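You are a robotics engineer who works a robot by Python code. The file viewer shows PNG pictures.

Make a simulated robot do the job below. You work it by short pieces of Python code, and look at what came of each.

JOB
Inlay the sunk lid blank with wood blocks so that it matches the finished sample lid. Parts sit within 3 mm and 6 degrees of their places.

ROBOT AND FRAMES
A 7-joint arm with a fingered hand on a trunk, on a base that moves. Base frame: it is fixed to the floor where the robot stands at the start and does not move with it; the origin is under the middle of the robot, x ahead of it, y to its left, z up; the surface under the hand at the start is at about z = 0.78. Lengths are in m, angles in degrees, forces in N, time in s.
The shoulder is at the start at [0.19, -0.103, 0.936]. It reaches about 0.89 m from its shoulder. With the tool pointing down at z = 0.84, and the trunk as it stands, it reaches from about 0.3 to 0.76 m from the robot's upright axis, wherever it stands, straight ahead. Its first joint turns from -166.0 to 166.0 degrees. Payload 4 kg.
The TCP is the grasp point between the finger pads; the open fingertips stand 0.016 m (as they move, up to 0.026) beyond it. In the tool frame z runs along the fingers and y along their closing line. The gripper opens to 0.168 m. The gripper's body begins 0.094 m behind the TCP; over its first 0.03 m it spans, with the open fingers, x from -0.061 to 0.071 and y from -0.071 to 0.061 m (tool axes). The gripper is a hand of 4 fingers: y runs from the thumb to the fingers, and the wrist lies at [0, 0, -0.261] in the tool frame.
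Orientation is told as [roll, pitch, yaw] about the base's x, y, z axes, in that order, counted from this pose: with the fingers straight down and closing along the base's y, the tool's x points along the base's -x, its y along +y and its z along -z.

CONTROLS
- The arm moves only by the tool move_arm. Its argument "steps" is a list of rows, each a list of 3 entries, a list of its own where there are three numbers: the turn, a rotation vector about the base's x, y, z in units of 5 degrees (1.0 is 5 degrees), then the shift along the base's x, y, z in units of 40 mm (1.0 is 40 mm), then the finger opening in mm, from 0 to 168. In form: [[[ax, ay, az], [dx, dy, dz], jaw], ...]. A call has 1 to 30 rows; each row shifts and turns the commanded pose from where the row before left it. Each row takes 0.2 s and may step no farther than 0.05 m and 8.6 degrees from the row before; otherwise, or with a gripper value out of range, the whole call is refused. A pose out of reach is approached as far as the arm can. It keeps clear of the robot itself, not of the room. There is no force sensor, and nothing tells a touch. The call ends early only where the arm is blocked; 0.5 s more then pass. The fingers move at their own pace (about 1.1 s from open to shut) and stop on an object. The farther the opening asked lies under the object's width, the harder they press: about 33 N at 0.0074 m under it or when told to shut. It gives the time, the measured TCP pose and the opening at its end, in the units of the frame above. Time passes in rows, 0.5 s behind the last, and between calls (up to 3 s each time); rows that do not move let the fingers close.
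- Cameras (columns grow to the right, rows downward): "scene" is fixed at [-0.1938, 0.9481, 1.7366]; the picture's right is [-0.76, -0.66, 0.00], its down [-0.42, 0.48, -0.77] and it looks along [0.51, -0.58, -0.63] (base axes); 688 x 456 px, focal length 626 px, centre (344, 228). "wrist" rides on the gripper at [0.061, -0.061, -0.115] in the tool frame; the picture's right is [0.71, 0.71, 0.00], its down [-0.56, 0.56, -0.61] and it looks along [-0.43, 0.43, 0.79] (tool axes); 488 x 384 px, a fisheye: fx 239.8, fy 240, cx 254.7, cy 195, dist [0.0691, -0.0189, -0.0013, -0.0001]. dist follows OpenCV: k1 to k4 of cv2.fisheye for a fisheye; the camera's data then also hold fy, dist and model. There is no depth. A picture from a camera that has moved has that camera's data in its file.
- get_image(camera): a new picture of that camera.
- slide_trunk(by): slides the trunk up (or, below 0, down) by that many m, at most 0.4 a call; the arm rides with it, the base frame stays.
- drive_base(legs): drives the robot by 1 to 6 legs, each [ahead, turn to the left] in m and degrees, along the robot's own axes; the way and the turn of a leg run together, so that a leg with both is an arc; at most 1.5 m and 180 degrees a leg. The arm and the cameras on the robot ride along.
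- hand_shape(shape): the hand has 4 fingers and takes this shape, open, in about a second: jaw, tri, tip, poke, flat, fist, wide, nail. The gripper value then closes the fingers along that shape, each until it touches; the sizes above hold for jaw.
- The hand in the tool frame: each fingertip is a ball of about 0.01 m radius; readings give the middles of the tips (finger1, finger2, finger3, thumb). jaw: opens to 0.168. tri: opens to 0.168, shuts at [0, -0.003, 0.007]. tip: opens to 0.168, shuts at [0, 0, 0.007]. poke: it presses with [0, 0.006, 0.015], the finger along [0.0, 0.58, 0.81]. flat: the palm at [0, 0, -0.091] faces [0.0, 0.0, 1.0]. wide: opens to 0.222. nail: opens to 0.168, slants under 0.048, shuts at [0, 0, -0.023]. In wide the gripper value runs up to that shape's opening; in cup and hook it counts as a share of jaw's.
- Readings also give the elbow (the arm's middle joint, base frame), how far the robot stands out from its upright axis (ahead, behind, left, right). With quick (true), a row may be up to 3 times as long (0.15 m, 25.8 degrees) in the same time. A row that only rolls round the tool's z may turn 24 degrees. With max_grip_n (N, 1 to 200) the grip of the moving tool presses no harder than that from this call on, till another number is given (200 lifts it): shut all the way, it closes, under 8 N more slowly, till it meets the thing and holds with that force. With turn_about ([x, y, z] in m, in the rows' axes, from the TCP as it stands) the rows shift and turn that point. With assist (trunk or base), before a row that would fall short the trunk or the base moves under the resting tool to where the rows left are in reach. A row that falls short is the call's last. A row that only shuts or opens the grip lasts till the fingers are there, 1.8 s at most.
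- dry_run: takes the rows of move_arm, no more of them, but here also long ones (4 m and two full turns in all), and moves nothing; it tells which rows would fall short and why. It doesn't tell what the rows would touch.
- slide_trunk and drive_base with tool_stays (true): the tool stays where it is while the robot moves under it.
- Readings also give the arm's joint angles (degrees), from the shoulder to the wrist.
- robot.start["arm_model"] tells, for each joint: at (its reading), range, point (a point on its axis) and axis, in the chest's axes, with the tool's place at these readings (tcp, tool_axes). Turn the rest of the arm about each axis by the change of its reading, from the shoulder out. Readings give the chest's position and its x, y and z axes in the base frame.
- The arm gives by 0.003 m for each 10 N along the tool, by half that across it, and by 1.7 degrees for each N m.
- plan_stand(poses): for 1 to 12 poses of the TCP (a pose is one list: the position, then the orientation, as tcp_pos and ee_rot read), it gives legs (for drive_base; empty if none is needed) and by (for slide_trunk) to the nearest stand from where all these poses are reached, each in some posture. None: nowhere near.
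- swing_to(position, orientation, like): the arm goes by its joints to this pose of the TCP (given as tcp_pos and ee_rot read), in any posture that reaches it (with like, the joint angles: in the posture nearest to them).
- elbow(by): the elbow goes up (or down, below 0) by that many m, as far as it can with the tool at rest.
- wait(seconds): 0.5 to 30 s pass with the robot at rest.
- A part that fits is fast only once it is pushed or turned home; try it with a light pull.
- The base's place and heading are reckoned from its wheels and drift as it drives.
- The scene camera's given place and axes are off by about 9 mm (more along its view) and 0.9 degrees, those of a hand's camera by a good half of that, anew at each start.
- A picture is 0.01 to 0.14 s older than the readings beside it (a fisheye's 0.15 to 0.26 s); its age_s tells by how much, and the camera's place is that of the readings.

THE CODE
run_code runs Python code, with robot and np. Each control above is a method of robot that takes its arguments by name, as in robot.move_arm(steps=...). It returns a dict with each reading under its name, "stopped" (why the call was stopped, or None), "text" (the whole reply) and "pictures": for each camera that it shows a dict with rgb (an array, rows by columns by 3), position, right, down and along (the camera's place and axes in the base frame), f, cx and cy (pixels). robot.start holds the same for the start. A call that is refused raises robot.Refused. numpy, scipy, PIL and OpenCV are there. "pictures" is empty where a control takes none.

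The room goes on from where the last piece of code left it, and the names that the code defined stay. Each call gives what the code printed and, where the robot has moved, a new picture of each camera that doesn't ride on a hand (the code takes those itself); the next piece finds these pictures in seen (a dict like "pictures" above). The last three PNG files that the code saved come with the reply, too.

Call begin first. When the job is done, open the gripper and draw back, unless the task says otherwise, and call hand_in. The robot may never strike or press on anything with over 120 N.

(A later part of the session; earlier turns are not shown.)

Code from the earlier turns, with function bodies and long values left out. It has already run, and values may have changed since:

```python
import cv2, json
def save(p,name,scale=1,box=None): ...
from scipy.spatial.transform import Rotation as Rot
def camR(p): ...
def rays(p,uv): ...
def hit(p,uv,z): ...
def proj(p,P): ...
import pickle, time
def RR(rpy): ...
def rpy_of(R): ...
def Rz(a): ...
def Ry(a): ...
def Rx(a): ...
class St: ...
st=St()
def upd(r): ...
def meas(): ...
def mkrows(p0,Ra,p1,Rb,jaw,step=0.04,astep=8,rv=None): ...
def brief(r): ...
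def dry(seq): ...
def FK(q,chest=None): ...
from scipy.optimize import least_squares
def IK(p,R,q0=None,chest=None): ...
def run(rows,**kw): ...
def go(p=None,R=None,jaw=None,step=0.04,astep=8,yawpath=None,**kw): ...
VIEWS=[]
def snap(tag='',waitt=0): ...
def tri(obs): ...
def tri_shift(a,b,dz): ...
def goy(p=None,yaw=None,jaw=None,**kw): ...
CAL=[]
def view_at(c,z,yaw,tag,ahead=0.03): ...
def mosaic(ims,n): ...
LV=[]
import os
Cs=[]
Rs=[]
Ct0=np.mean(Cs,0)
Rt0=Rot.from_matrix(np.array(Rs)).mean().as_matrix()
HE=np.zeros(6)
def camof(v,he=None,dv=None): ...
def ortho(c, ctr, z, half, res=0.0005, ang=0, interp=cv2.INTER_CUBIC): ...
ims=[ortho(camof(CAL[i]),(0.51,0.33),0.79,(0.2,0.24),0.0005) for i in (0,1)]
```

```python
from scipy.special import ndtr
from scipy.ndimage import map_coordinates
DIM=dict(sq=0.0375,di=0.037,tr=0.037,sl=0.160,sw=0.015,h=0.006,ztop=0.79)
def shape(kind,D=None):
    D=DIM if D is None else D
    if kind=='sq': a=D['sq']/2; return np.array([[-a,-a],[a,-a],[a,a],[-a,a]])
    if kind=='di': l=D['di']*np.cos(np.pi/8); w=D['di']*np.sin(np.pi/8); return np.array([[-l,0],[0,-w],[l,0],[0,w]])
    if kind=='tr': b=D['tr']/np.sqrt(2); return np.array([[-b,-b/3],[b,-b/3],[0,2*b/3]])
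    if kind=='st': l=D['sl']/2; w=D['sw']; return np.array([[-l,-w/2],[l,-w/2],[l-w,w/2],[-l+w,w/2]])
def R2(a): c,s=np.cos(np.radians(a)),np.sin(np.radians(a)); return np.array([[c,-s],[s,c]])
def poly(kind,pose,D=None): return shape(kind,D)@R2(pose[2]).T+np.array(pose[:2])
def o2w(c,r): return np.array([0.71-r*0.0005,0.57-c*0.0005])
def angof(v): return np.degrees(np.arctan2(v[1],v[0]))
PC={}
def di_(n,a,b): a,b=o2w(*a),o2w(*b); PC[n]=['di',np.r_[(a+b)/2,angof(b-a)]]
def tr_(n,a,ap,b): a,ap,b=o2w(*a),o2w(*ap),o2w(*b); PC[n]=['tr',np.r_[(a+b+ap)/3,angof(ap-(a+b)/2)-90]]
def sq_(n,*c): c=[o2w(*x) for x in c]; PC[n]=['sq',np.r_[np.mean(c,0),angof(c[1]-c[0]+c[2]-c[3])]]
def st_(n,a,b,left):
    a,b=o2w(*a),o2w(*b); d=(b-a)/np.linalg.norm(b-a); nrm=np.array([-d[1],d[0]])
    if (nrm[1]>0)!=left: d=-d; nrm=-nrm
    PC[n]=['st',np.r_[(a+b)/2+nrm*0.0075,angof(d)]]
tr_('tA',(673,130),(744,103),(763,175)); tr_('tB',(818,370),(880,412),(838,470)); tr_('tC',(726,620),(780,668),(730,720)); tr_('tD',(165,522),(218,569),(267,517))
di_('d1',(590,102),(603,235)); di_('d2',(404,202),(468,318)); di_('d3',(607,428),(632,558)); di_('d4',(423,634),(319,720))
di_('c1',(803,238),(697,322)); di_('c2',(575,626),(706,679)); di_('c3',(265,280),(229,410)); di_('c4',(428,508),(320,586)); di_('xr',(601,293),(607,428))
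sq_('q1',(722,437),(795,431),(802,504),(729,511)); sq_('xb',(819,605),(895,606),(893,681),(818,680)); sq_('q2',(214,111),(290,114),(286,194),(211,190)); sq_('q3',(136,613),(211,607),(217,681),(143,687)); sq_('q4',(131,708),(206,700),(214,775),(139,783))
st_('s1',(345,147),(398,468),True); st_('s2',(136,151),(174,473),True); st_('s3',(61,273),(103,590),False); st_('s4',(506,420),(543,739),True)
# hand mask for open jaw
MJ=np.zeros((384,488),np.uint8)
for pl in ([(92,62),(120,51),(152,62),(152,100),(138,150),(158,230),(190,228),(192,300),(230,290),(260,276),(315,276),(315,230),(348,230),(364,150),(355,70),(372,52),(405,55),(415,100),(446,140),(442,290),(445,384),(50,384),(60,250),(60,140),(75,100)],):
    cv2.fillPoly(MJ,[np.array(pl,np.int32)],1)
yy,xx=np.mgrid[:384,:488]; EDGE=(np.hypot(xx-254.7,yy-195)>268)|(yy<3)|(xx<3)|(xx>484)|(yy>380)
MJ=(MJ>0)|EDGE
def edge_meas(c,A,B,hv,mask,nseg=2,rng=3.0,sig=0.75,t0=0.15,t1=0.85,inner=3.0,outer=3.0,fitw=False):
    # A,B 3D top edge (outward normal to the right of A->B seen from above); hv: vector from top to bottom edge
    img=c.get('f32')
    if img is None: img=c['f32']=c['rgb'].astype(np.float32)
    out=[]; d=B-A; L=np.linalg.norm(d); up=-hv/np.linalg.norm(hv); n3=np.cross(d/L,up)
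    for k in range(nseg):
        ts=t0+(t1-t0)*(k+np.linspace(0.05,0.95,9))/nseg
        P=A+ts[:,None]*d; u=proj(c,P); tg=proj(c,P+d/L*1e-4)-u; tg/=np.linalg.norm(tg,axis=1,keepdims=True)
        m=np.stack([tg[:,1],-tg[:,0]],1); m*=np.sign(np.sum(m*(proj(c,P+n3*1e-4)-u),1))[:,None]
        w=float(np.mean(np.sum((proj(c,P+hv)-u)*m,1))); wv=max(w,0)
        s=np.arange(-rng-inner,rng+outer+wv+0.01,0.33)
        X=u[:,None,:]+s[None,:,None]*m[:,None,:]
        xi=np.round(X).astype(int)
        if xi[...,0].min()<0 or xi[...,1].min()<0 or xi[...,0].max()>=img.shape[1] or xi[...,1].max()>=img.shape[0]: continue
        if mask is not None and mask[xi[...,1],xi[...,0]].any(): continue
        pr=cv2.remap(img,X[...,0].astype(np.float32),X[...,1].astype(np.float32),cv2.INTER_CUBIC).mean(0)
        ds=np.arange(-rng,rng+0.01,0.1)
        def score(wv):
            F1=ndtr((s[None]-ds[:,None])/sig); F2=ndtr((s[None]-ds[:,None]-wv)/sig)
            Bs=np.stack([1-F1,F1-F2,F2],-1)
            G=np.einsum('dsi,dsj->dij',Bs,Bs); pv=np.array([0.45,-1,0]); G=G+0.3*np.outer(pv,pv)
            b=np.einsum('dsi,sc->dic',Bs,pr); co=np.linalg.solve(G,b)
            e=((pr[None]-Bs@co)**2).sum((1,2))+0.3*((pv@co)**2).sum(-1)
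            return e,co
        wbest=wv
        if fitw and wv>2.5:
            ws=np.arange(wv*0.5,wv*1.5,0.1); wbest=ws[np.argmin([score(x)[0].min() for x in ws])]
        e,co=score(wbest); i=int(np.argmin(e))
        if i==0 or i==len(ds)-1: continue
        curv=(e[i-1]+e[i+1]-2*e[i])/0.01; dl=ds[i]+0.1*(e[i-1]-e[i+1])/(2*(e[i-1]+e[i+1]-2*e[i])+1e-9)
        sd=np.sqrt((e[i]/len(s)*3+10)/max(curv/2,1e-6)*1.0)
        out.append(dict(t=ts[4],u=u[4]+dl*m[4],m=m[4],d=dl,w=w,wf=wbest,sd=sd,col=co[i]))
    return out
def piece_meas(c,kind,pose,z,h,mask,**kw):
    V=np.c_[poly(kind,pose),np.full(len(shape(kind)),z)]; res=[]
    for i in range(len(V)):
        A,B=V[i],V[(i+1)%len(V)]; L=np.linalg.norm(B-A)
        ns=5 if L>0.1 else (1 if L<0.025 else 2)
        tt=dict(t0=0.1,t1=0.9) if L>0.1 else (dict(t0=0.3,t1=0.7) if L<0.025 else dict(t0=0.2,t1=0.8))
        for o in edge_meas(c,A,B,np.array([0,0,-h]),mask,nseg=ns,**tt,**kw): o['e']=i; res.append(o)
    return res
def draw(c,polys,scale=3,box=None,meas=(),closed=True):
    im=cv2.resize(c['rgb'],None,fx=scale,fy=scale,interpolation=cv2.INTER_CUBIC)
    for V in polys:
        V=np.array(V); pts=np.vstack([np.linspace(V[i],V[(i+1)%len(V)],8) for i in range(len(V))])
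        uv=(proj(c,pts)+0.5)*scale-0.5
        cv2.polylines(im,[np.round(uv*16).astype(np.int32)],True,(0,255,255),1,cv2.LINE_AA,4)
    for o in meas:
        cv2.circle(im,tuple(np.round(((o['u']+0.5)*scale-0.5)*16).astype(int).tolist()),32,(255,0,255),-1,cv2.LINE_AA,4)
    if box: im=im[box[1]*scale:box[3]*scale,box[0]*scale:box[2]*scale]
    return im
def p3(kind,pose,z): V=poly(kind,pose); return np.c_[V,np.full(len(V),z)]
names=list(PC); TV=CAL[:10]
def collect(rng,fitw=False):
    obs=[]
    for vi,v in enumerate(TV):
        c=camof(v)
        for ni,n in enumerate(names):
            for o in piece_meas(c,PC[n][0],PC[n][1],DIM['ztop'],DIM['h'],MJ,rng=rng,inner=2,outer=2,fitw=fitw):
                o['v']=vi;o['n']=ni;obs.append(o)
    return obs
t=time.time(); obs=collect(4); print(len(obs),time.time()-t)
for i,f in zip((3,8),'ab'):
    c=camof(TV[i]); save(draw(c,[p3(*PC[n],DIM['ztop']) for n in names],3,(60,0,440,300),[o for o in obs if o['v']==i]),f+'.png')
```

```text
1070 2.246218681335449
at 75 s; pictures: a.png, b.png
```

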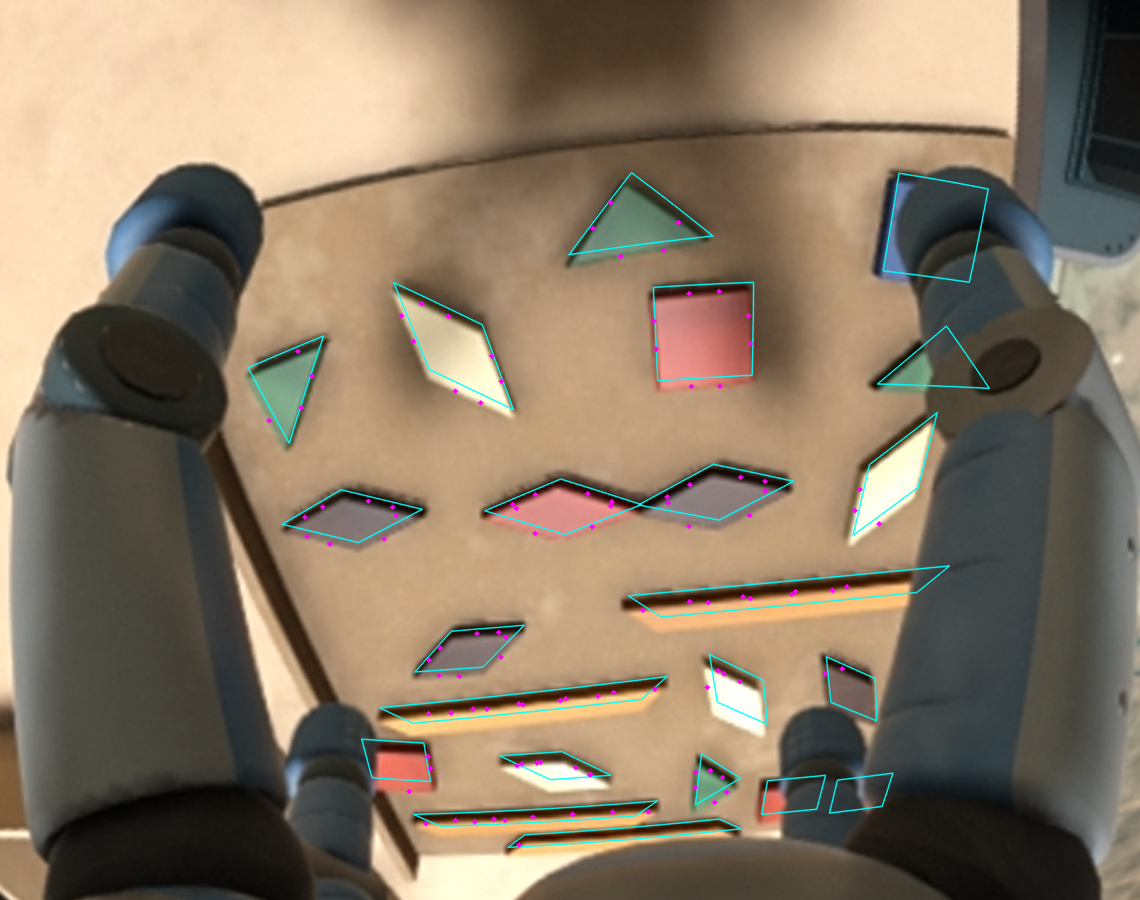

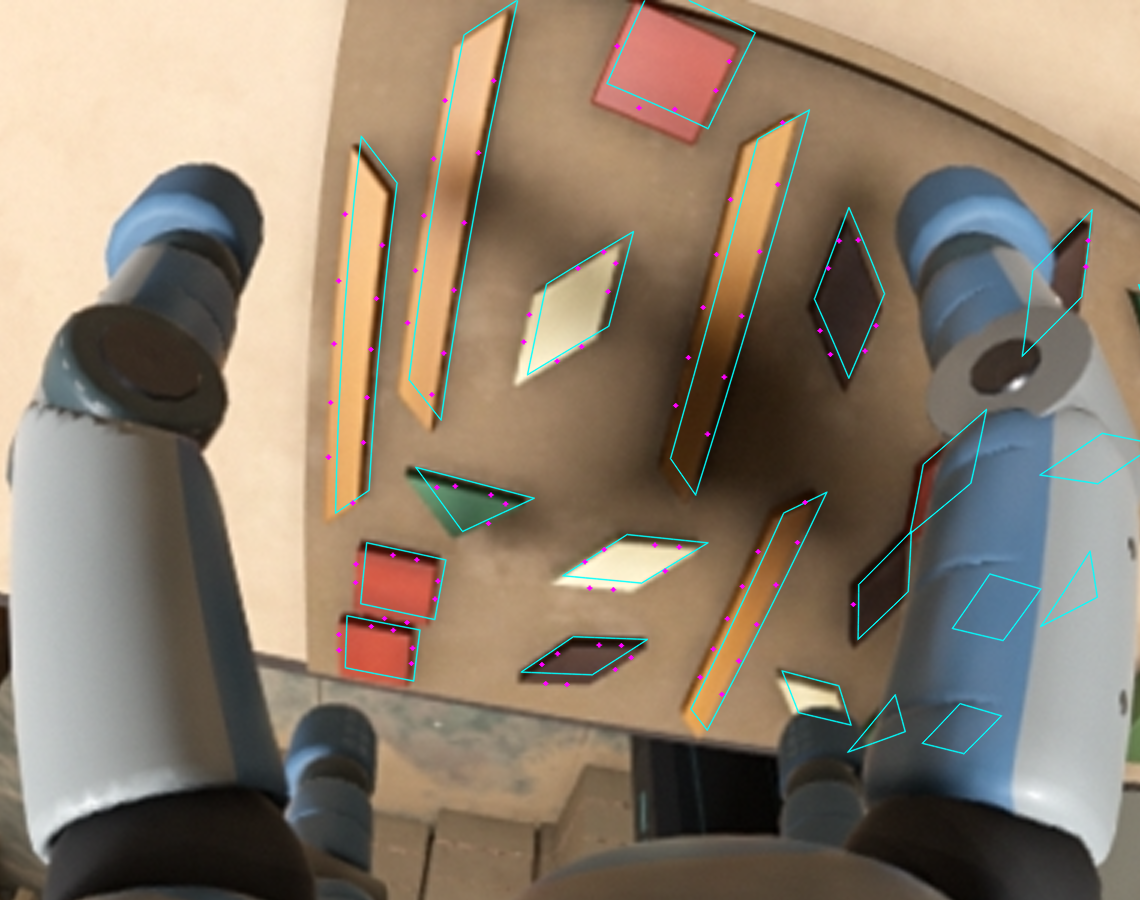

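```python
from scipy.sparse import lil_matrix
DK=['sq','di','tr','sl','sw','ztop']
def ba(obs,freeview=True,fs=0.5):
    nv,nn=len(TV),len(names)
    x0=np.r_[HE*1000,[DIM[k]*1000 for k in DK],np.concatenate([PC[n][1]*[1000,1000,1] for n in names]),np.concatenate([v.get('dv',np.zeros(6))*1000 for v in TV]),0,0]
    vi=np.array([o['v'] for o in obs]);ni=np.array([o['n'] for o in obs]);ei=np.array([o['e'] for o in obs]);tt=np.array([o['t'] for o in obs]);U=np.array([o['u'] for o in obs]);M=np.array([o['m'] for o in obs]);sd=np.hypot([o['sd'] for o in obs],0.15)
    def f(x,raw=False):
        he=x[:6]/1000; D=dict(zip(DK,x[6:12]/1000)); pp=x[12:12+3*nn].reshape(nn,3)/[1000,1000,1]; dv=x[12+3*nn:-2].reshape(nv,6)/1000
        A=np.zeros((nn,4,2));B=A.copy()
        for k,n in enumerate(names):
            V=poly(PC[n][0],pp[k],D); A[k,:len(V)]=V; B[k,:len(V)]=np.roll(V,-1,0)
        P=A[ni,ei]*(1-tt[:,None])+B[ni,ei]*tt[:,None]; P=np.c_[P,D['ztop']+(P-[0.5,0.3])@x[-2:]/1000]
        r=np.zeros(len(obs))
        for k,v in enumerate(TV):
            s=vi==k; r[s]=np.sum((proj(camof(v,he,dv[k]),P[s])-U[s])*M[s],1)
        if raw: return r
        r=r/sd; r=np.sign(r)*np.sqrt(np.log1p((r/2)**2))*2
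        return np.r_[r,(dv[:,:3]/0.0006).ravel(),(dv[:,3:]/np.radians(0.15)).ravel(),he[:3]/0.005,he[3:]/0.01,x[-2:]/1.0]
    s=least_squares(f,x0,method='lm',max_nfev=1500); x=s.x
    HE[:]=x[:6]/1000; DIM.update(dict(zip(DK,x[6:12]/1000)))
    for k,n in enumerate(names): PC[n][1]=x[12+3*k:15+3*k]/[1000,1000,1]
    for k,v in enumerate(TV): v['dv']=x[12+3*nn+6*k:][:6]/1000
    r=f(x,True); cov=np.linalg.inv(s.jac.T@s.jac)
    print('n',len(r),'med',np.median(abs(r)),'HE',HE[:3]*1000,np.degrees(HE[3:]),{k:round(DIM[k]*1000,2) for k in DK},'tilt',x[-2:],'sd',np.sqrt(np.diag(cov))[:12])
    return r
t=time.time()
r=ba(obs); print(time.time()-t)
obs=collect(3); r=ba(obs)
obs=collect(1.5,True); r=ba(obs)
hh=[o['wf']/o['w']*DIM['h'] for o in obs if o['w']>3]; print('h',np.median(hh),np.percentile(hh,[25,75]),len(hh))
for v in TV: print(v['tag'],v['dv'][:3]*1000,np.degrees(v['dv'][3:]),' reading err',(v['tcp']-v['cmd'][0])*1000,np.degrees(Rot.from_matrix(RR(v['rot'])@v['cmd'][1].T).as_rotvec()))
for i,f in zip((3,8),'ab'):
    c=camof(TV[i]); save(draw(c,[p3(*PC[n],DIM['ztop']) for n in names],3,(60,0,440,300),[o for o in obs if o['v']==i]),f+'.png')
```

```text
n 1070 med 0.19279488857325527 HE [-0.4993  2.1506 -0.3591] [ 0.2633  0.2124 -0.3133] {'sq': np.float64(37.93), 'di': np.float64(37.66), 'tr': np.float64(37.98), 'sl': np.float64(160.07), 'sw': np.float64(15.08), 'ztop': np.float64(794.41)} tilt [-0.3493 -1.5634] sd [0.3606 0.3711 4.9885 0.9691 0.953  2.3095 0.1106 0.0931 0.1627 0.4096 0.0563 5.0304]
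9.7707040309906
n 1129 med 0.17527812829525713 HE [-0.4919  2.2368 -0.241 ] [ 0.2799  0.2238 -0.3089] {'sq': np.float64(37.76), 'di': np.float64(37.65), 'tr': np.float64(37.81), 'sl': np.float64(160.29), 'sw': np.float64(15.12), 'ztop': np.float64(794.44)} tilt [-0.4478 -0.7592] sd [0.3522 0.3618 4.9915 0.9455 0.9246 2.2779 0.1067 0.0897 0.1489 0.3837 0.0532 5.0418]
n 1138 med 0.1418239421038346 HE [-0.7724  2.4608 -0.3774] [ 0.3069  0.2658 -0.3008] {'sq': np.float64(37.6), 'di': np.float64(37.4), 'tr': np.float64(37.47), 'sl': np.float64(159.77), 'sw': np.float64(15.0), 'ztop': np.float64(794.96)} tilt [-0.1086 -0.46  ] sd [0.3459 0.3524 4.9888 0.9188 0.9067 2.255  0.1038 0.087  0.1417 0.3685 0.0515 5.0358]
h 0.008875395379696796 [0.0088 0.0089] 12
tray0 [ 0.1202  0.4656 -0.0107] [-0.148  -0.132   0.0313]  reading err [-0.4  0.3  0.3] [-0.0706  0.0708 -0.1   ]
tray1 [ 0.2086 -0.1838 -0.0145] [0.1044 0.1188 0.0403]  reading err [0.  0.3 0. ] [ 0.   0.  -0.1]
tray2 [-0.8424  0.9048 -0.4809] [-0.0524  0.131  -0.0055]  reading err [-0.2  2.  -1.8] [ 0.0711  0.212  -0.2002]
tray3 [ 0.2722 -0.0956  0.1876] [-0.015   0.2241  0.0692]  reading err [-0.5  0.8 -1. ] [ 0.0005  0.2828 -0.2003]
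tray4 [ 0.3481  0.0622 -0.2451] [ 0.0998 -0.1763  0.0007]  reading err [-0.2132 -0.3868 -1.7   ] [ 0.0992 -0.3003 -0.3003]
tray5 [-0.748  -0.4649 -0.498 ] [-0.0025 -0.2198 -0.0914]  reading err [-0.4868 -1.5132 -1.1   ] [-0.0005 -0.2    -0.3   ]
tray6 [-0.6696  0.016   0.5175] [-0.0359  0.0521 -0.0676]  reading err [-2.  -0.6  1.7] [-0.0702  0.2123 -0.3002]
tray7 [ 0.154  -0.242   0.1135] [ 0.106  -0.045  -0.0668]  reading err [ 0.6 -0.9 -0.5] [ 0.0705 -0.0709 -0.3   ]
tray8 [ 0.7557 -0.0599 -0.1128] [0.1748 0.0526 0.1005]  reading err [-0.4908  0.4394 -1.7   ] [ 0.0424  0.0906 -0.2   ]
tray9 [ 0.4021 -0.4009  0.5445] [0.0798 0.028  0.0084]  reading err [-0.5908 -0.4606  0.8   ] [ 0.0848  0.1811 -0.2   ]
at 75 s; pictures: a.png, b.png
```

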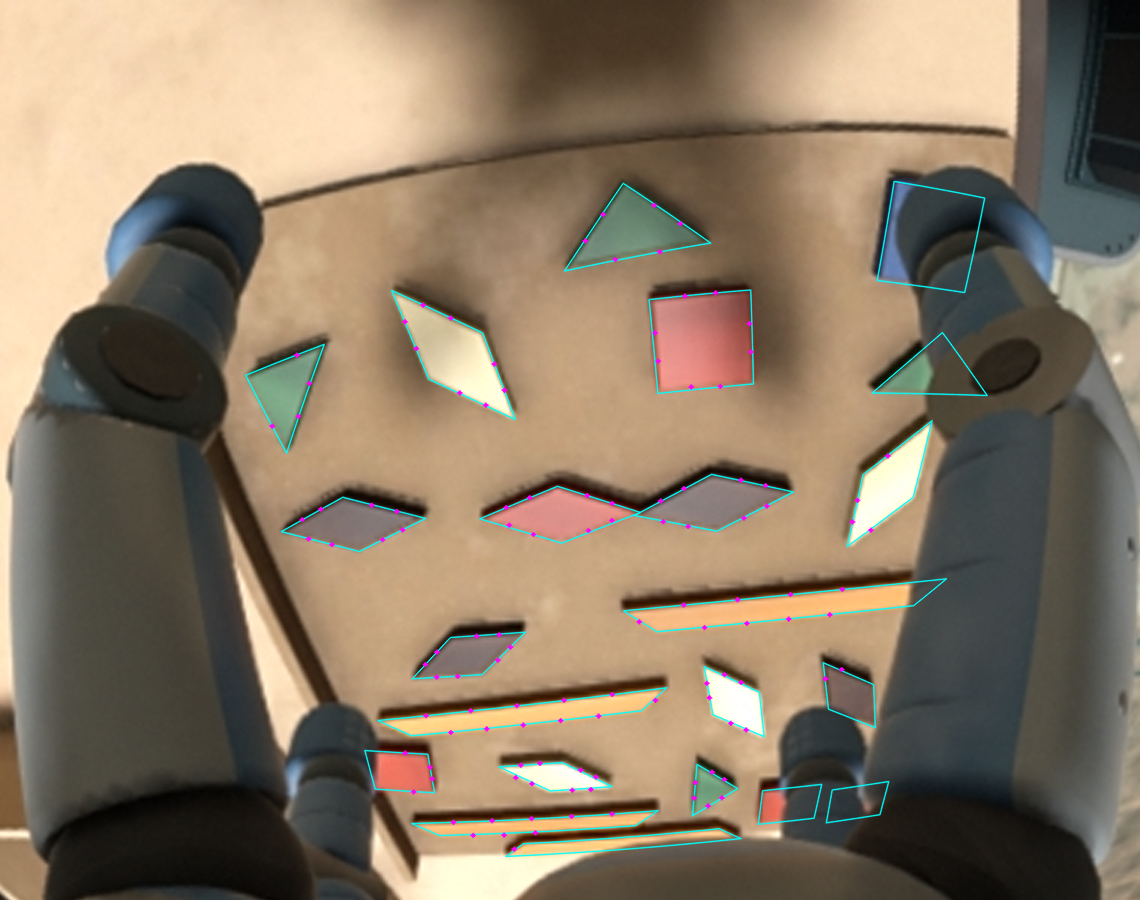

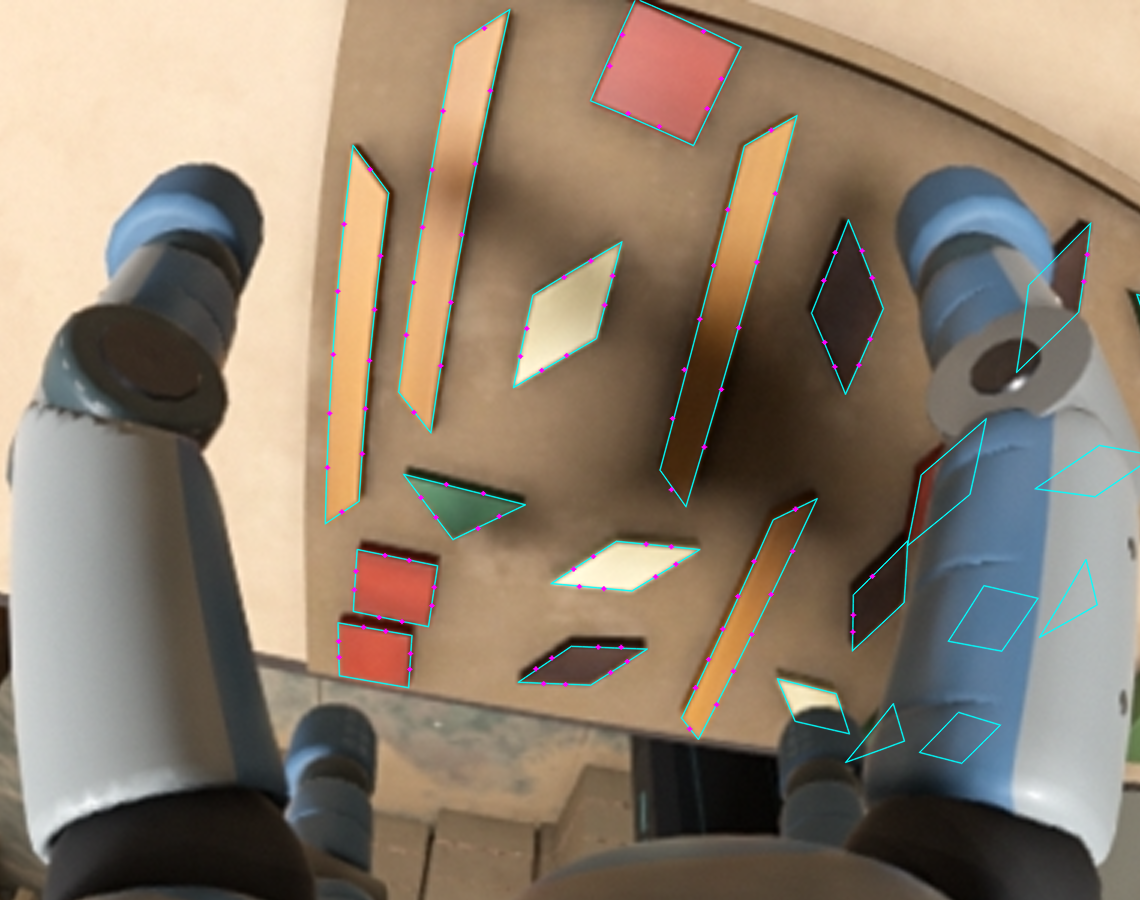

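```python
def camof(v,he=None,dv=None):
    he=HE if he is None else he
    p,R=toolof(v,dv)
    Rc=R@Rot.from_rotvec(he[3:]).as_matrix()@Rt0
    return dict(rgb=v['rgb'],position=p+R@(Ct0+he[:3]),right=Rc[:,0],down=Rc[:,1],along=Rc[:,2],f=v['f'],fy=v['fy'],cx=v['cx'],cy=v['cy'],dist=v['dist'])
def toolof(v,dv=None):
    if 'Rm' not in v: v['Rm']=RR(v['rot'])
    p=0.7*v['cmd'][0]+0.3*v['tcp'] if np.linalg.norm(v['cmd'][0]-v['tcp'])<0.004 else v['tcp']; R=v['Rm']
    if dv is None: dv=v.get('dv')
    if dv is not None:
        p=p+dv[:3]; R=Rot.from_rotvec(dv[3:]).as_matrix()@R
    return p,R
for v in TV: v['dv']=np.zeros(6)
r=ba(obs)
DIM['h']=0.009
for it in range(2):
    obs=collect(1.5,True); r=ba(obs)
    hh=[o['wf']/o['w']*DIM['h'] for o in obs if o['w']>3]; print('h',np.median(hh),np.percentile(hh,[25,75]),len(hh)); DIM['h']=float(np.median(hh))
for v in TV: print(v['tag'],v['dv'][:3]*1000,np.degrees(v['dv'][3:]))
for n in names: print(n,PC[n][1])
ims=[ortho(camof(LV[i]),(0.56,-0.10),0.812,0.125,0.0004,ang=7) for i in range(4)]
save(mosaic(ims,2),'a.png')
```

```text
n 1138 med 0.1438568192118549 HE [-0.7099  2.2427 -0.6158] [ 0.3099  0.2809 -0.4164] {'sq': np.float64(37.61), 'di': np.float64(37.41), 'tr': np.float64(37.48), 'sl': np.float64(159.8), 'sw': np.float64(15.01), 'ztop': np.float64(794.99)} tilt [-0.4962 -0.4143] sd [0.3462 0.3524 4.9839 0.9184 0.9065 2.2545 0.1038 0.087  0.1415 0.3684 0.0516 5.0307]
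n 1141 med 0.13778028920115615 HE [-0.556   2.21   -0.6572] [ 0.2716  0.2439 -0.3626] {'sq': np.float64(37.13), 'di': np.float64(36.98), 'tr': np.float64(36.62), 'sl': np.float64(159.16), 'sw': np.float64(14.87), 'ztop': np.float64(795.76)} tilt [-0.4322 -0.1982] sd [0.3424 0.3474 4.9842 0.9075 0.8986 2.239  0.0999 0.0845 0.1314 0.3603 0.048  5.0256]
h 0.008729512560904155 [0.0083 0.0095] 166
n 1146 med 0.13222111675732995 HE [-0.5928  2.2206 -0.637 ] [ 0.2768  0.2548 -0.3591] {'sq': np.float64(37.14), 'di': np.float64(37.0), 'tr': np.float64(36.6), 'sl': np.float64(159.22), 'sw': np.float64(14.89), 'ztop': np.float64(795.66)} tilt [-0.3827 -0.2412] sd [0.3423 0.3471 4.9844 0.9066 0.8976 2.2396 0.0998 0.0844 0.1307 0.3585 0.0481 5.0268]
h 0.008771091293540097 [0.0083 0.0095] 149
tray0 [0.2953 0.3772 0.0327] [-0.075  -0.0688 -0.0718]
tray1 [ 0.4606 -0.044   0.0001] [ 0.0198  0.1037 -0.0777]
tray2 [-0.565   0.327  -0.1644] [-0.0116 -0.025  -0.0147]
tray3 [ 0.381  -0.2402  0.3318] [0.0454 0.0445 0.1003]
tray4 [-0.0049  0.387   0.0888] [-0.0182  0.095   0.0568]
tray5 [-0.893  -0.0235 -0.4709] [-0.0051 -0.0565 -0.0023]
tray6 [-0.4179  0.1196 -0.392 ] [ 0.001  -0.0821 -0.0001]
tray7 [-0.1075 -0.2071  0.0609] [0.0005 0.0159 0.0493]
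tray8 [ 0.7433 -0.1461  0.3271] [0.1133 0.0064 0.0366]
tray9 [ 0.1089 -0.5486  0.1868] [ 0.0703 -0.0723 -0.0535]
tA [   0.6384    0.209  -118.5561]
tB [   0.5012    0.1507 -167.7721]
tC [   0.3758    0.199  -177.6671]
tD [   0.4411    0.4636 -266.6921]
d1 [   0.621     0.273  -174.7667]
d2 [   0.5764    0.3513 -151.6495]
d3 [   0.4623    0.2625 -169.0878]
d4 [  0.3713   0.3834 130.0414]
c1 [  0.5669   0.1974 129.0793]
c2 [   0.3854    0.2521 -111.1191]
c3 [  0.5338   0.4487 164.3521]
c4 [  0.4363   0.3862 126.2144]
xr [   0.5283    0.269  -177.3735]
q1 [  0.4732   0.1917 -82.4118]
xb [  0.3897   0.1449 -91.2041]
q2 [  0.6272   0.4474 -91.9351]
q3 [  0.3867   0.4825 -83.9036]
q4 [  0.3402   0.4844 -81.3043]
s1 [0.5521 0.3946 9.9152]
s2 [0.5493 0.5003 6.4869]
s3 [   0.4924    0.522  -172.9036]
s4 [0.4193 0.3194 6.9479]
at 75 s; pictures: a.png
```

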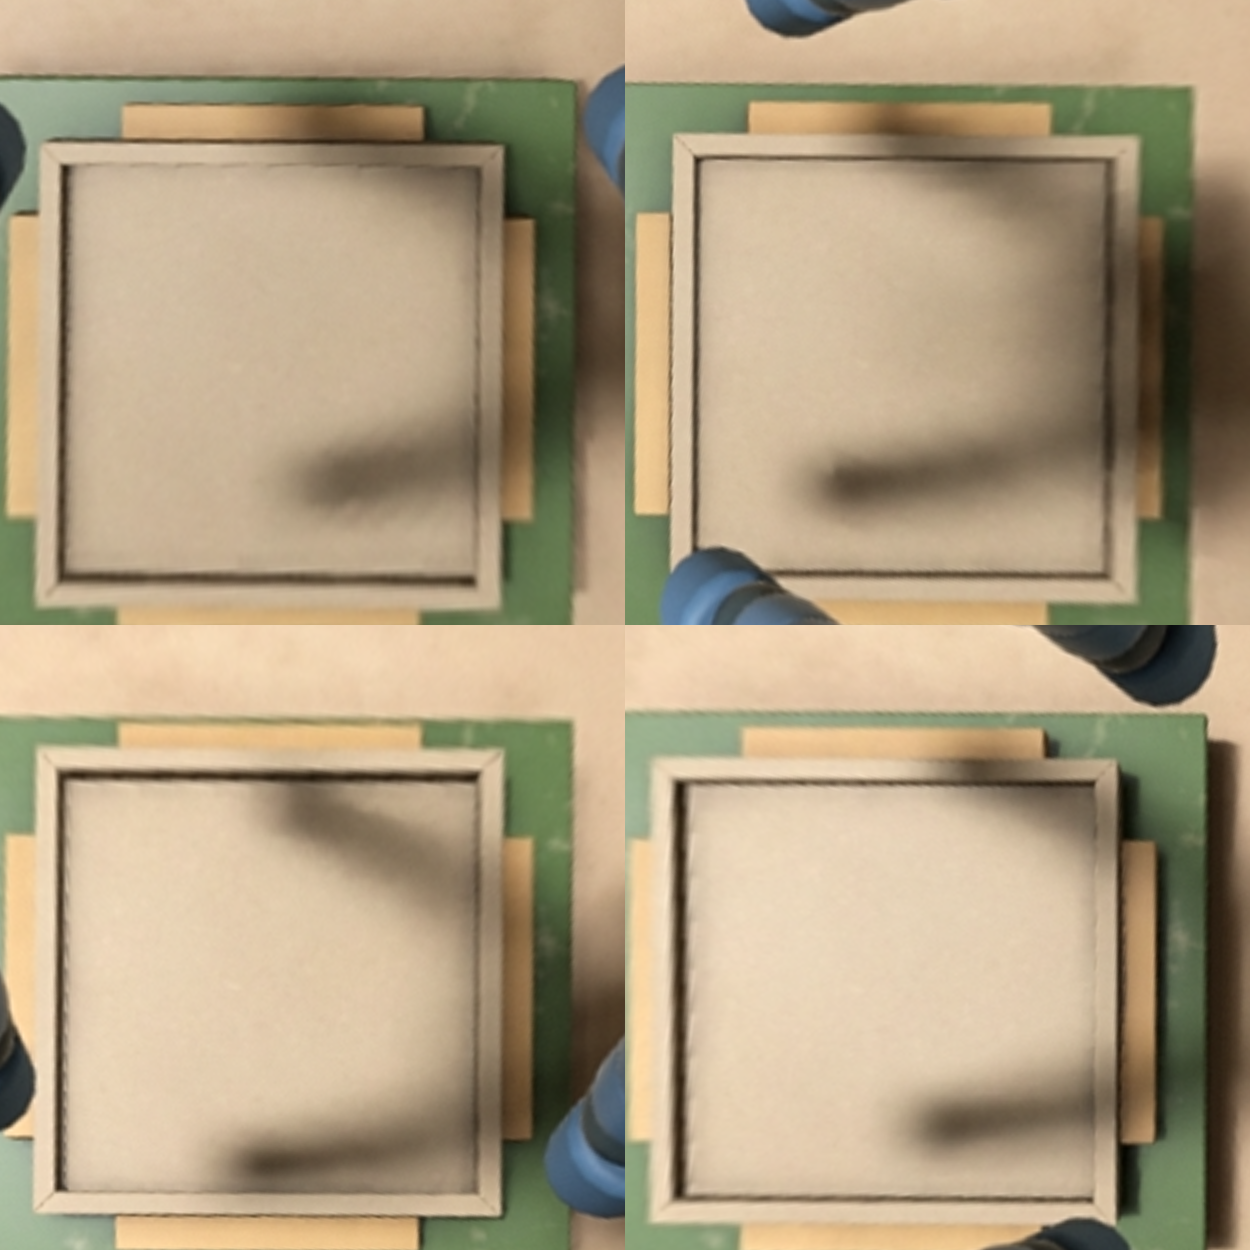

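```python
c0=np.array([0.56,-0.10])+R2(7)@[-0.0216,0.017]
LID=dict(x=c0[0],y=c0[1],a=6.5,zr=0.821,ho=0.090,hi=0.082,dep=0.004,zg=0.806,hg=0.116,zc=0.812,cl=0.060,co=0.102)
def L2W(q,z,L=None):
    L=LID if L is None else L
    q=np.atleast_2d(q); return np.c_[q@R2(L['a']).T+[L['x'],L['y']],np.full(len(q),z)]
def lid_edges(L=None):
    L=LID if L is None else L; E=[]
    for k in range(4):
        Q=R2(90*k); f=lambda pts,z: L2W(np.array(pts)@Q.T,z,L)
        E.append(('out',*f([[-L['ho'],-L['ho']],[L['ho'],-L['ho']]],L['zr']),L['zr']-L['zc']))
        E.append(('in',*f([[L['hi'],-L['hi']],[-L['hi'],-L['hi']]],L['zr']),L['dep']))
        E.append(('cl',*f([[-L['cl'],-L['co']],[L['cl'],-L['co']]],L['zc']),L['zc']-L['zg']))
        E.append(('ce',*f([[L['cl'],-L['co']],[L['cl'],-L['ho']]],L['zc']),L['zc']-L['zg']))
        E.append(('ce',*f([[-L['cl'],-L['ho']],[-L['cl'],-L['co']]],L['zc']),L['zc']-L['zg']))
        E.append(('gr',*f([[-L['hg'],-L['hg']],[L['hg'],-L['hg']]],L['zg']),0.02))
    return E
def drawlid(c,scale=3,box=(60,0,440,300),meas=()):
    return draw(c,[[e[1],e[2]] for e in lid_edges()],scale,box,meas)
for i,f in zip((0,3),'ab'): save(drawlid(camof(LV[i])),f+'.png')
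```

```text
at 75 s; pictures: a.png, b.png
```

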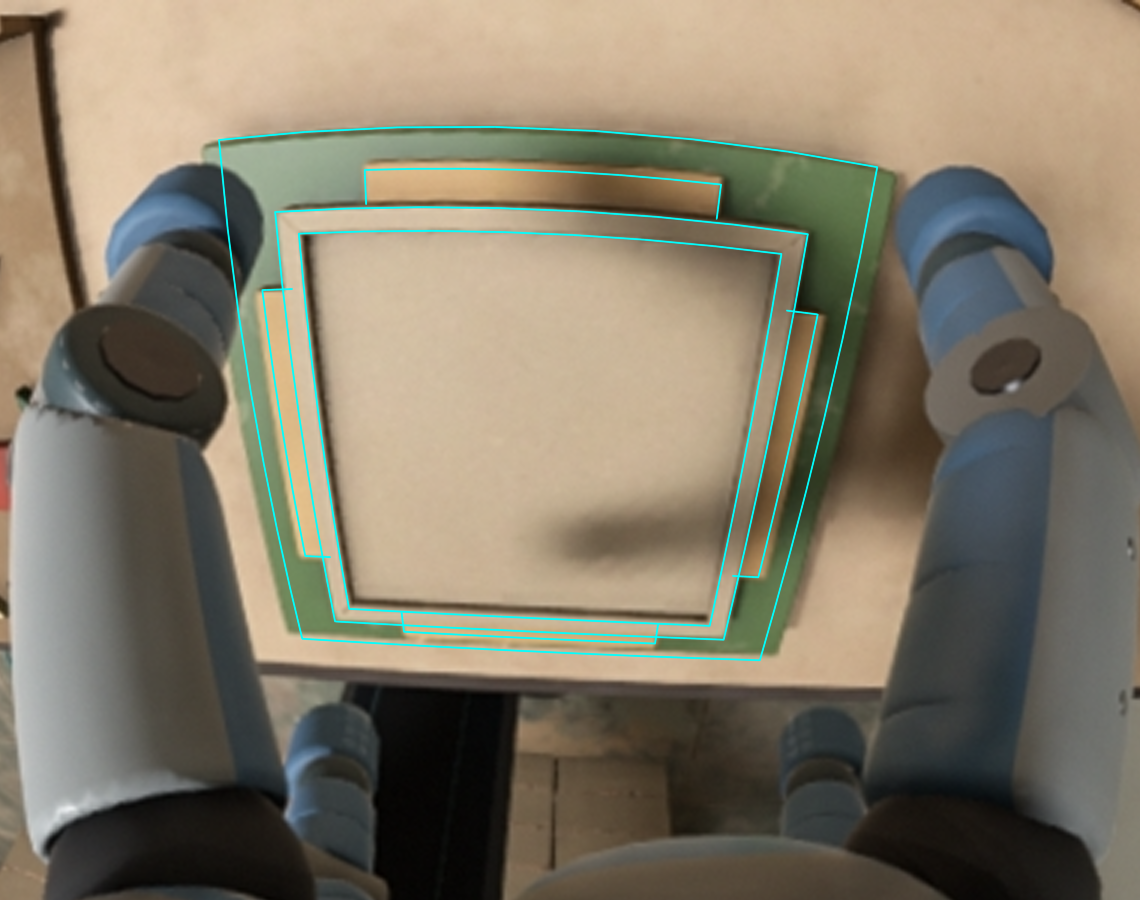

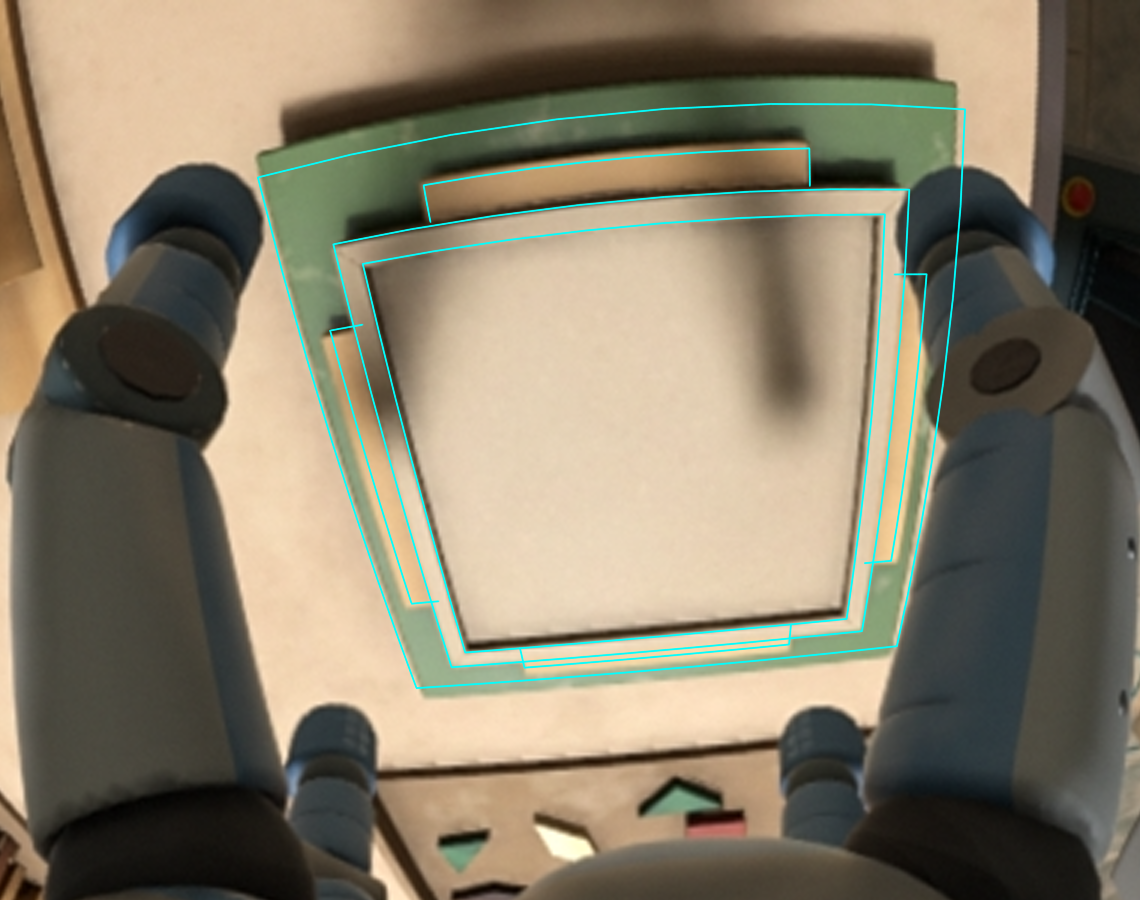

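```python
LID.update(hgx=0.113,hgy=0.124,zg=0.804,co=0.1035)
def lid_edges(L=None):
    L=LID if L is None else L; E=[]
    for k in range(4):
        Q=R2(90*k); f=lambda pts,z: L2W(np.array(pts)@Q.T,z,L)
        E.append(('out',*f([[-L['ho'],-L['ho']],[L['ho'],-L['ho']]],L['zr']),L['zr']-L['zc']))
        E.append(('in',*f([[L['hi'],-L['hi']],[-L['hi'],-L['hi']]],L['zr']),L['dep']))
        E.append(('cl',*f([[-L['cl'],-L['co']],[L['cl'],-L['co']]],L['zc']),L['zc']-L['zg']))
        E.append(('ce',*f([[L['cl'],-L['co']],[L['cl'],-L['ho']]],L['zc']),L['zc']-L['zg']))
        E.append(('ce',*f([[-L['cl'],-L['ho']],[-L['cl'],-L['co']]],L['zc']),L['zc']-L['zg']))
        a,b=(L['hgx'],L['hgy']) if k%2==0 else (L['hgy'],L['hgx'])
        E.append(('gr',*f([[-a,-b],[a,-b]],L['zg']),0.02))
    return E
def W2L(P): return (np.atleast_2d(P)[:,:2]-[LID['x'],LID['y']])@R2(LID['a'])
def lid_meas(c,mask,rng=2,fitw=False,kinds=('out','in','cl','ce','gr')):
    res=[]
    for i,(k,A,B,h) in enumerate(lid_edges()):
        if k not in kinds: continue
        ns={'out':8,'in':8,'cl':5,'ce':1,'gr':8}[k]; tt=(0.25,0.75) if k=='ce' else (0.05,0.95)
        for o in edge_meas(c,A,B,np.array([0,0,-h]),mask,nseg=ns,rng=rng,t0=tt[0],t1=tt[1],inner=2,outer=2,fitw=fitw):
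            P=A+o['t']*(B-A); o['P']=P
            if k in('cl','ce','gr'):
                d=c['position']-P; X=P+d*(LID['zr']-P[2])/d[2]
                if np.abs(W2L(X)).max()<LID['ho']+0.004: continue
                if k=='gr':
                    X=P+d*(LID['zc']-P[2])/d[2]
                    if np.abs(W2L(X)).max()<LID['co']+0.003: continue
            if k!='in' and -1.0<o['w']<2.5: o['sd']=max(o['sd'],0.5)
            if k=='in' and o['w']<1.5: continue
            o['e']=i;o['k']=k;res.append(o)
    return res
LK=['x','y','a','zr','ho','hi','zg','hgx','hgy','zc','cl','co']
def lidba(views,rng,fitw=False):
    obs=[]
    for vi,v in enumerate(views):
        for o in lid_meas(camof(v),v.get('mask',MJ),rng,fitw): o['v']=vi; obs.append(o)
    vi=np.array([o['v'] for o in obs]);ei=np.array([o['e'] for o in obs]);tt=np.array([o['t'] for o in obs]);U=np.array([o['u'] for o in obs]);M=np.array([o['m'] for o in obs]);sd=np.hypot([o['sd'] for o in obs],0.15)
    sc=np.array([1 if k=='a' else 1000 for k in LK])
    x0=np.r_[[LID[k] for k in LK]*sc,np.concatenate([v.get('dv',np.zeros(6))*1000 for v in views])]
    def f(x,raw=False):
        L=dict(LID); L.update(zip(LK,x[:12]/sc)); dv=x[12:].reshape(-1,6)/1000; E=lid_edges(L)
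        A=np.array([e[1] for e in E]);B=np.array([e[2] for e in E]); P=A[ei]*(1-tt[:,None])+B[ei]*tt[:,None]
        r=np.zeros(len(obs))
        for k,v in enumerate(views):
            s=vi==k; r[s]=np.sum((proj(camof(v,None,dv[k]),P[s])-U[s])*M[s],1)
        if raw: return r
        r=r/sd; r=np.sign(r)*np.sqrt(np.log1p((r/2)**2))*2
        return np.r_[r,(dv[:,:3]/0.0005).ravel(),(dv[:,3:]/np.radians(0.08)).ravel()]
    s=least_squares(f,x0,method='lm'); x=s.x; LID.update(zip(LK,x[:12]/sc))
    for k,v in enumerate(views): v['dv']=x[12+6*k:][:6]/1000
    r=f(x,True); print(len(r),np.median(abs(r)),{k:round(float(LID[k]),5) for k in LID}); print(np.sqrt(np.diag(np.linalg.inv(s.jac.T@s.jac)))[:12])
    return obs,r
for rg in (4,2.5,1.5):
    lo,r=lidba(LV,rg,True)
    hh=[o['wf']/o['w']*LID['dep'] for o in lo if o['k']=='in' and o['w']>2.5]; print('dep',np.percentile(hh,[25,50,75]),len(hh))
for v in LV: print(v['tag'],v['dv'][:3]*1000,np.degrees(v['dv'][3:]))
for i,f in zip((1,4,5),'abc'): save(drawlid(camof(LV[i]),meas=[o for o in lo if o['v']==i]),f+'.png')
```

```text
344 0.2051361865949274 {'x': 0.53745, 'y': -0.08552, 'a': 6.64609, 'zr': 0.82134, 'ho': 0.08932, 'hi': 0.08034, 'dep': 0.004, 'zg': 0.80601, 'hg': 0.116, 'zc': 0.8151, 'cl': 0.05946, 'co': 0.10389, 'hgx': 0.1143, 'hgy': 0.12403}
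[0.218  0.2173 0.0419 0.49   0.1893 0.1968 0.5411 0.2535 0.2768 0.5131 0.1523 0.2204]
dep [0.0055 0.0059 0.0059] 18
364 0.16869686845792514 {'x': 0.53745, 'y': -0.0855, 'a': 6.65554, 'zr': 0.82114, 'ho': 0.08937, 'hi': 0.08044, 'dep': 0.004, 'zg': 0.80583, 'hg': 0.116, 'zc': 0.81538, 'cl': 0.05941, 'co': 0.10381, 'hgx': 0.11434, 'hgy': 0.12407}
[0.2158 0.216  0.0393 0.4832 0.1866 0.1839 0.5358 0.2474 0.2751 0.4996 0.1408 0.2168]
dep [0.0055 0.0058 0.0059] 18
369 0.15572766807544883 {'x': 0.53745, 'y': -0.08551, 'a': 6.65793, 'zr': 0.82124, 'ho': 0.08934, 'hi': 0.08039, 'dep': 0.004, 'zg': 0.8057, 'hg': 0.116, 'zc': 0.81526, 'cl': 0.05946, 'co': 0.10381, 'hgx': 0.11435, 'hgy': 0.1241}
[0.2152 0.2157 0.039  0.4812 0.1857 0.1813 0.5332 0.2466 0.2744 0.498  0.1397 0.2161]
dep [0.0055 0.0059 0.0059] 18
lid0 [-0.1983  0.2586  0.2433] [ 0.0237 -0.0099  0.0634]
lid1 [-0.0816  0.1572  0.2058] [ 0.0348 -0.0161  0.0709]
lid2 [ 0.3362 -0.6899 -0.5521] [ 0.038  -0.0828  0.0301]
lid3 [0.3986 0.1027 0.2078] [ 0.0582  0.0729 -0.0781]
lid4 [-0.015   0.0778 -0.1307] [-0.0827 -0.0202 -0.062 ]
lid5 [-0.4395  0.0936  0.0263] [-0.1238 -0.0483 -0.0388]
at 75 s; pictures: a.png, b.png, c.png
```

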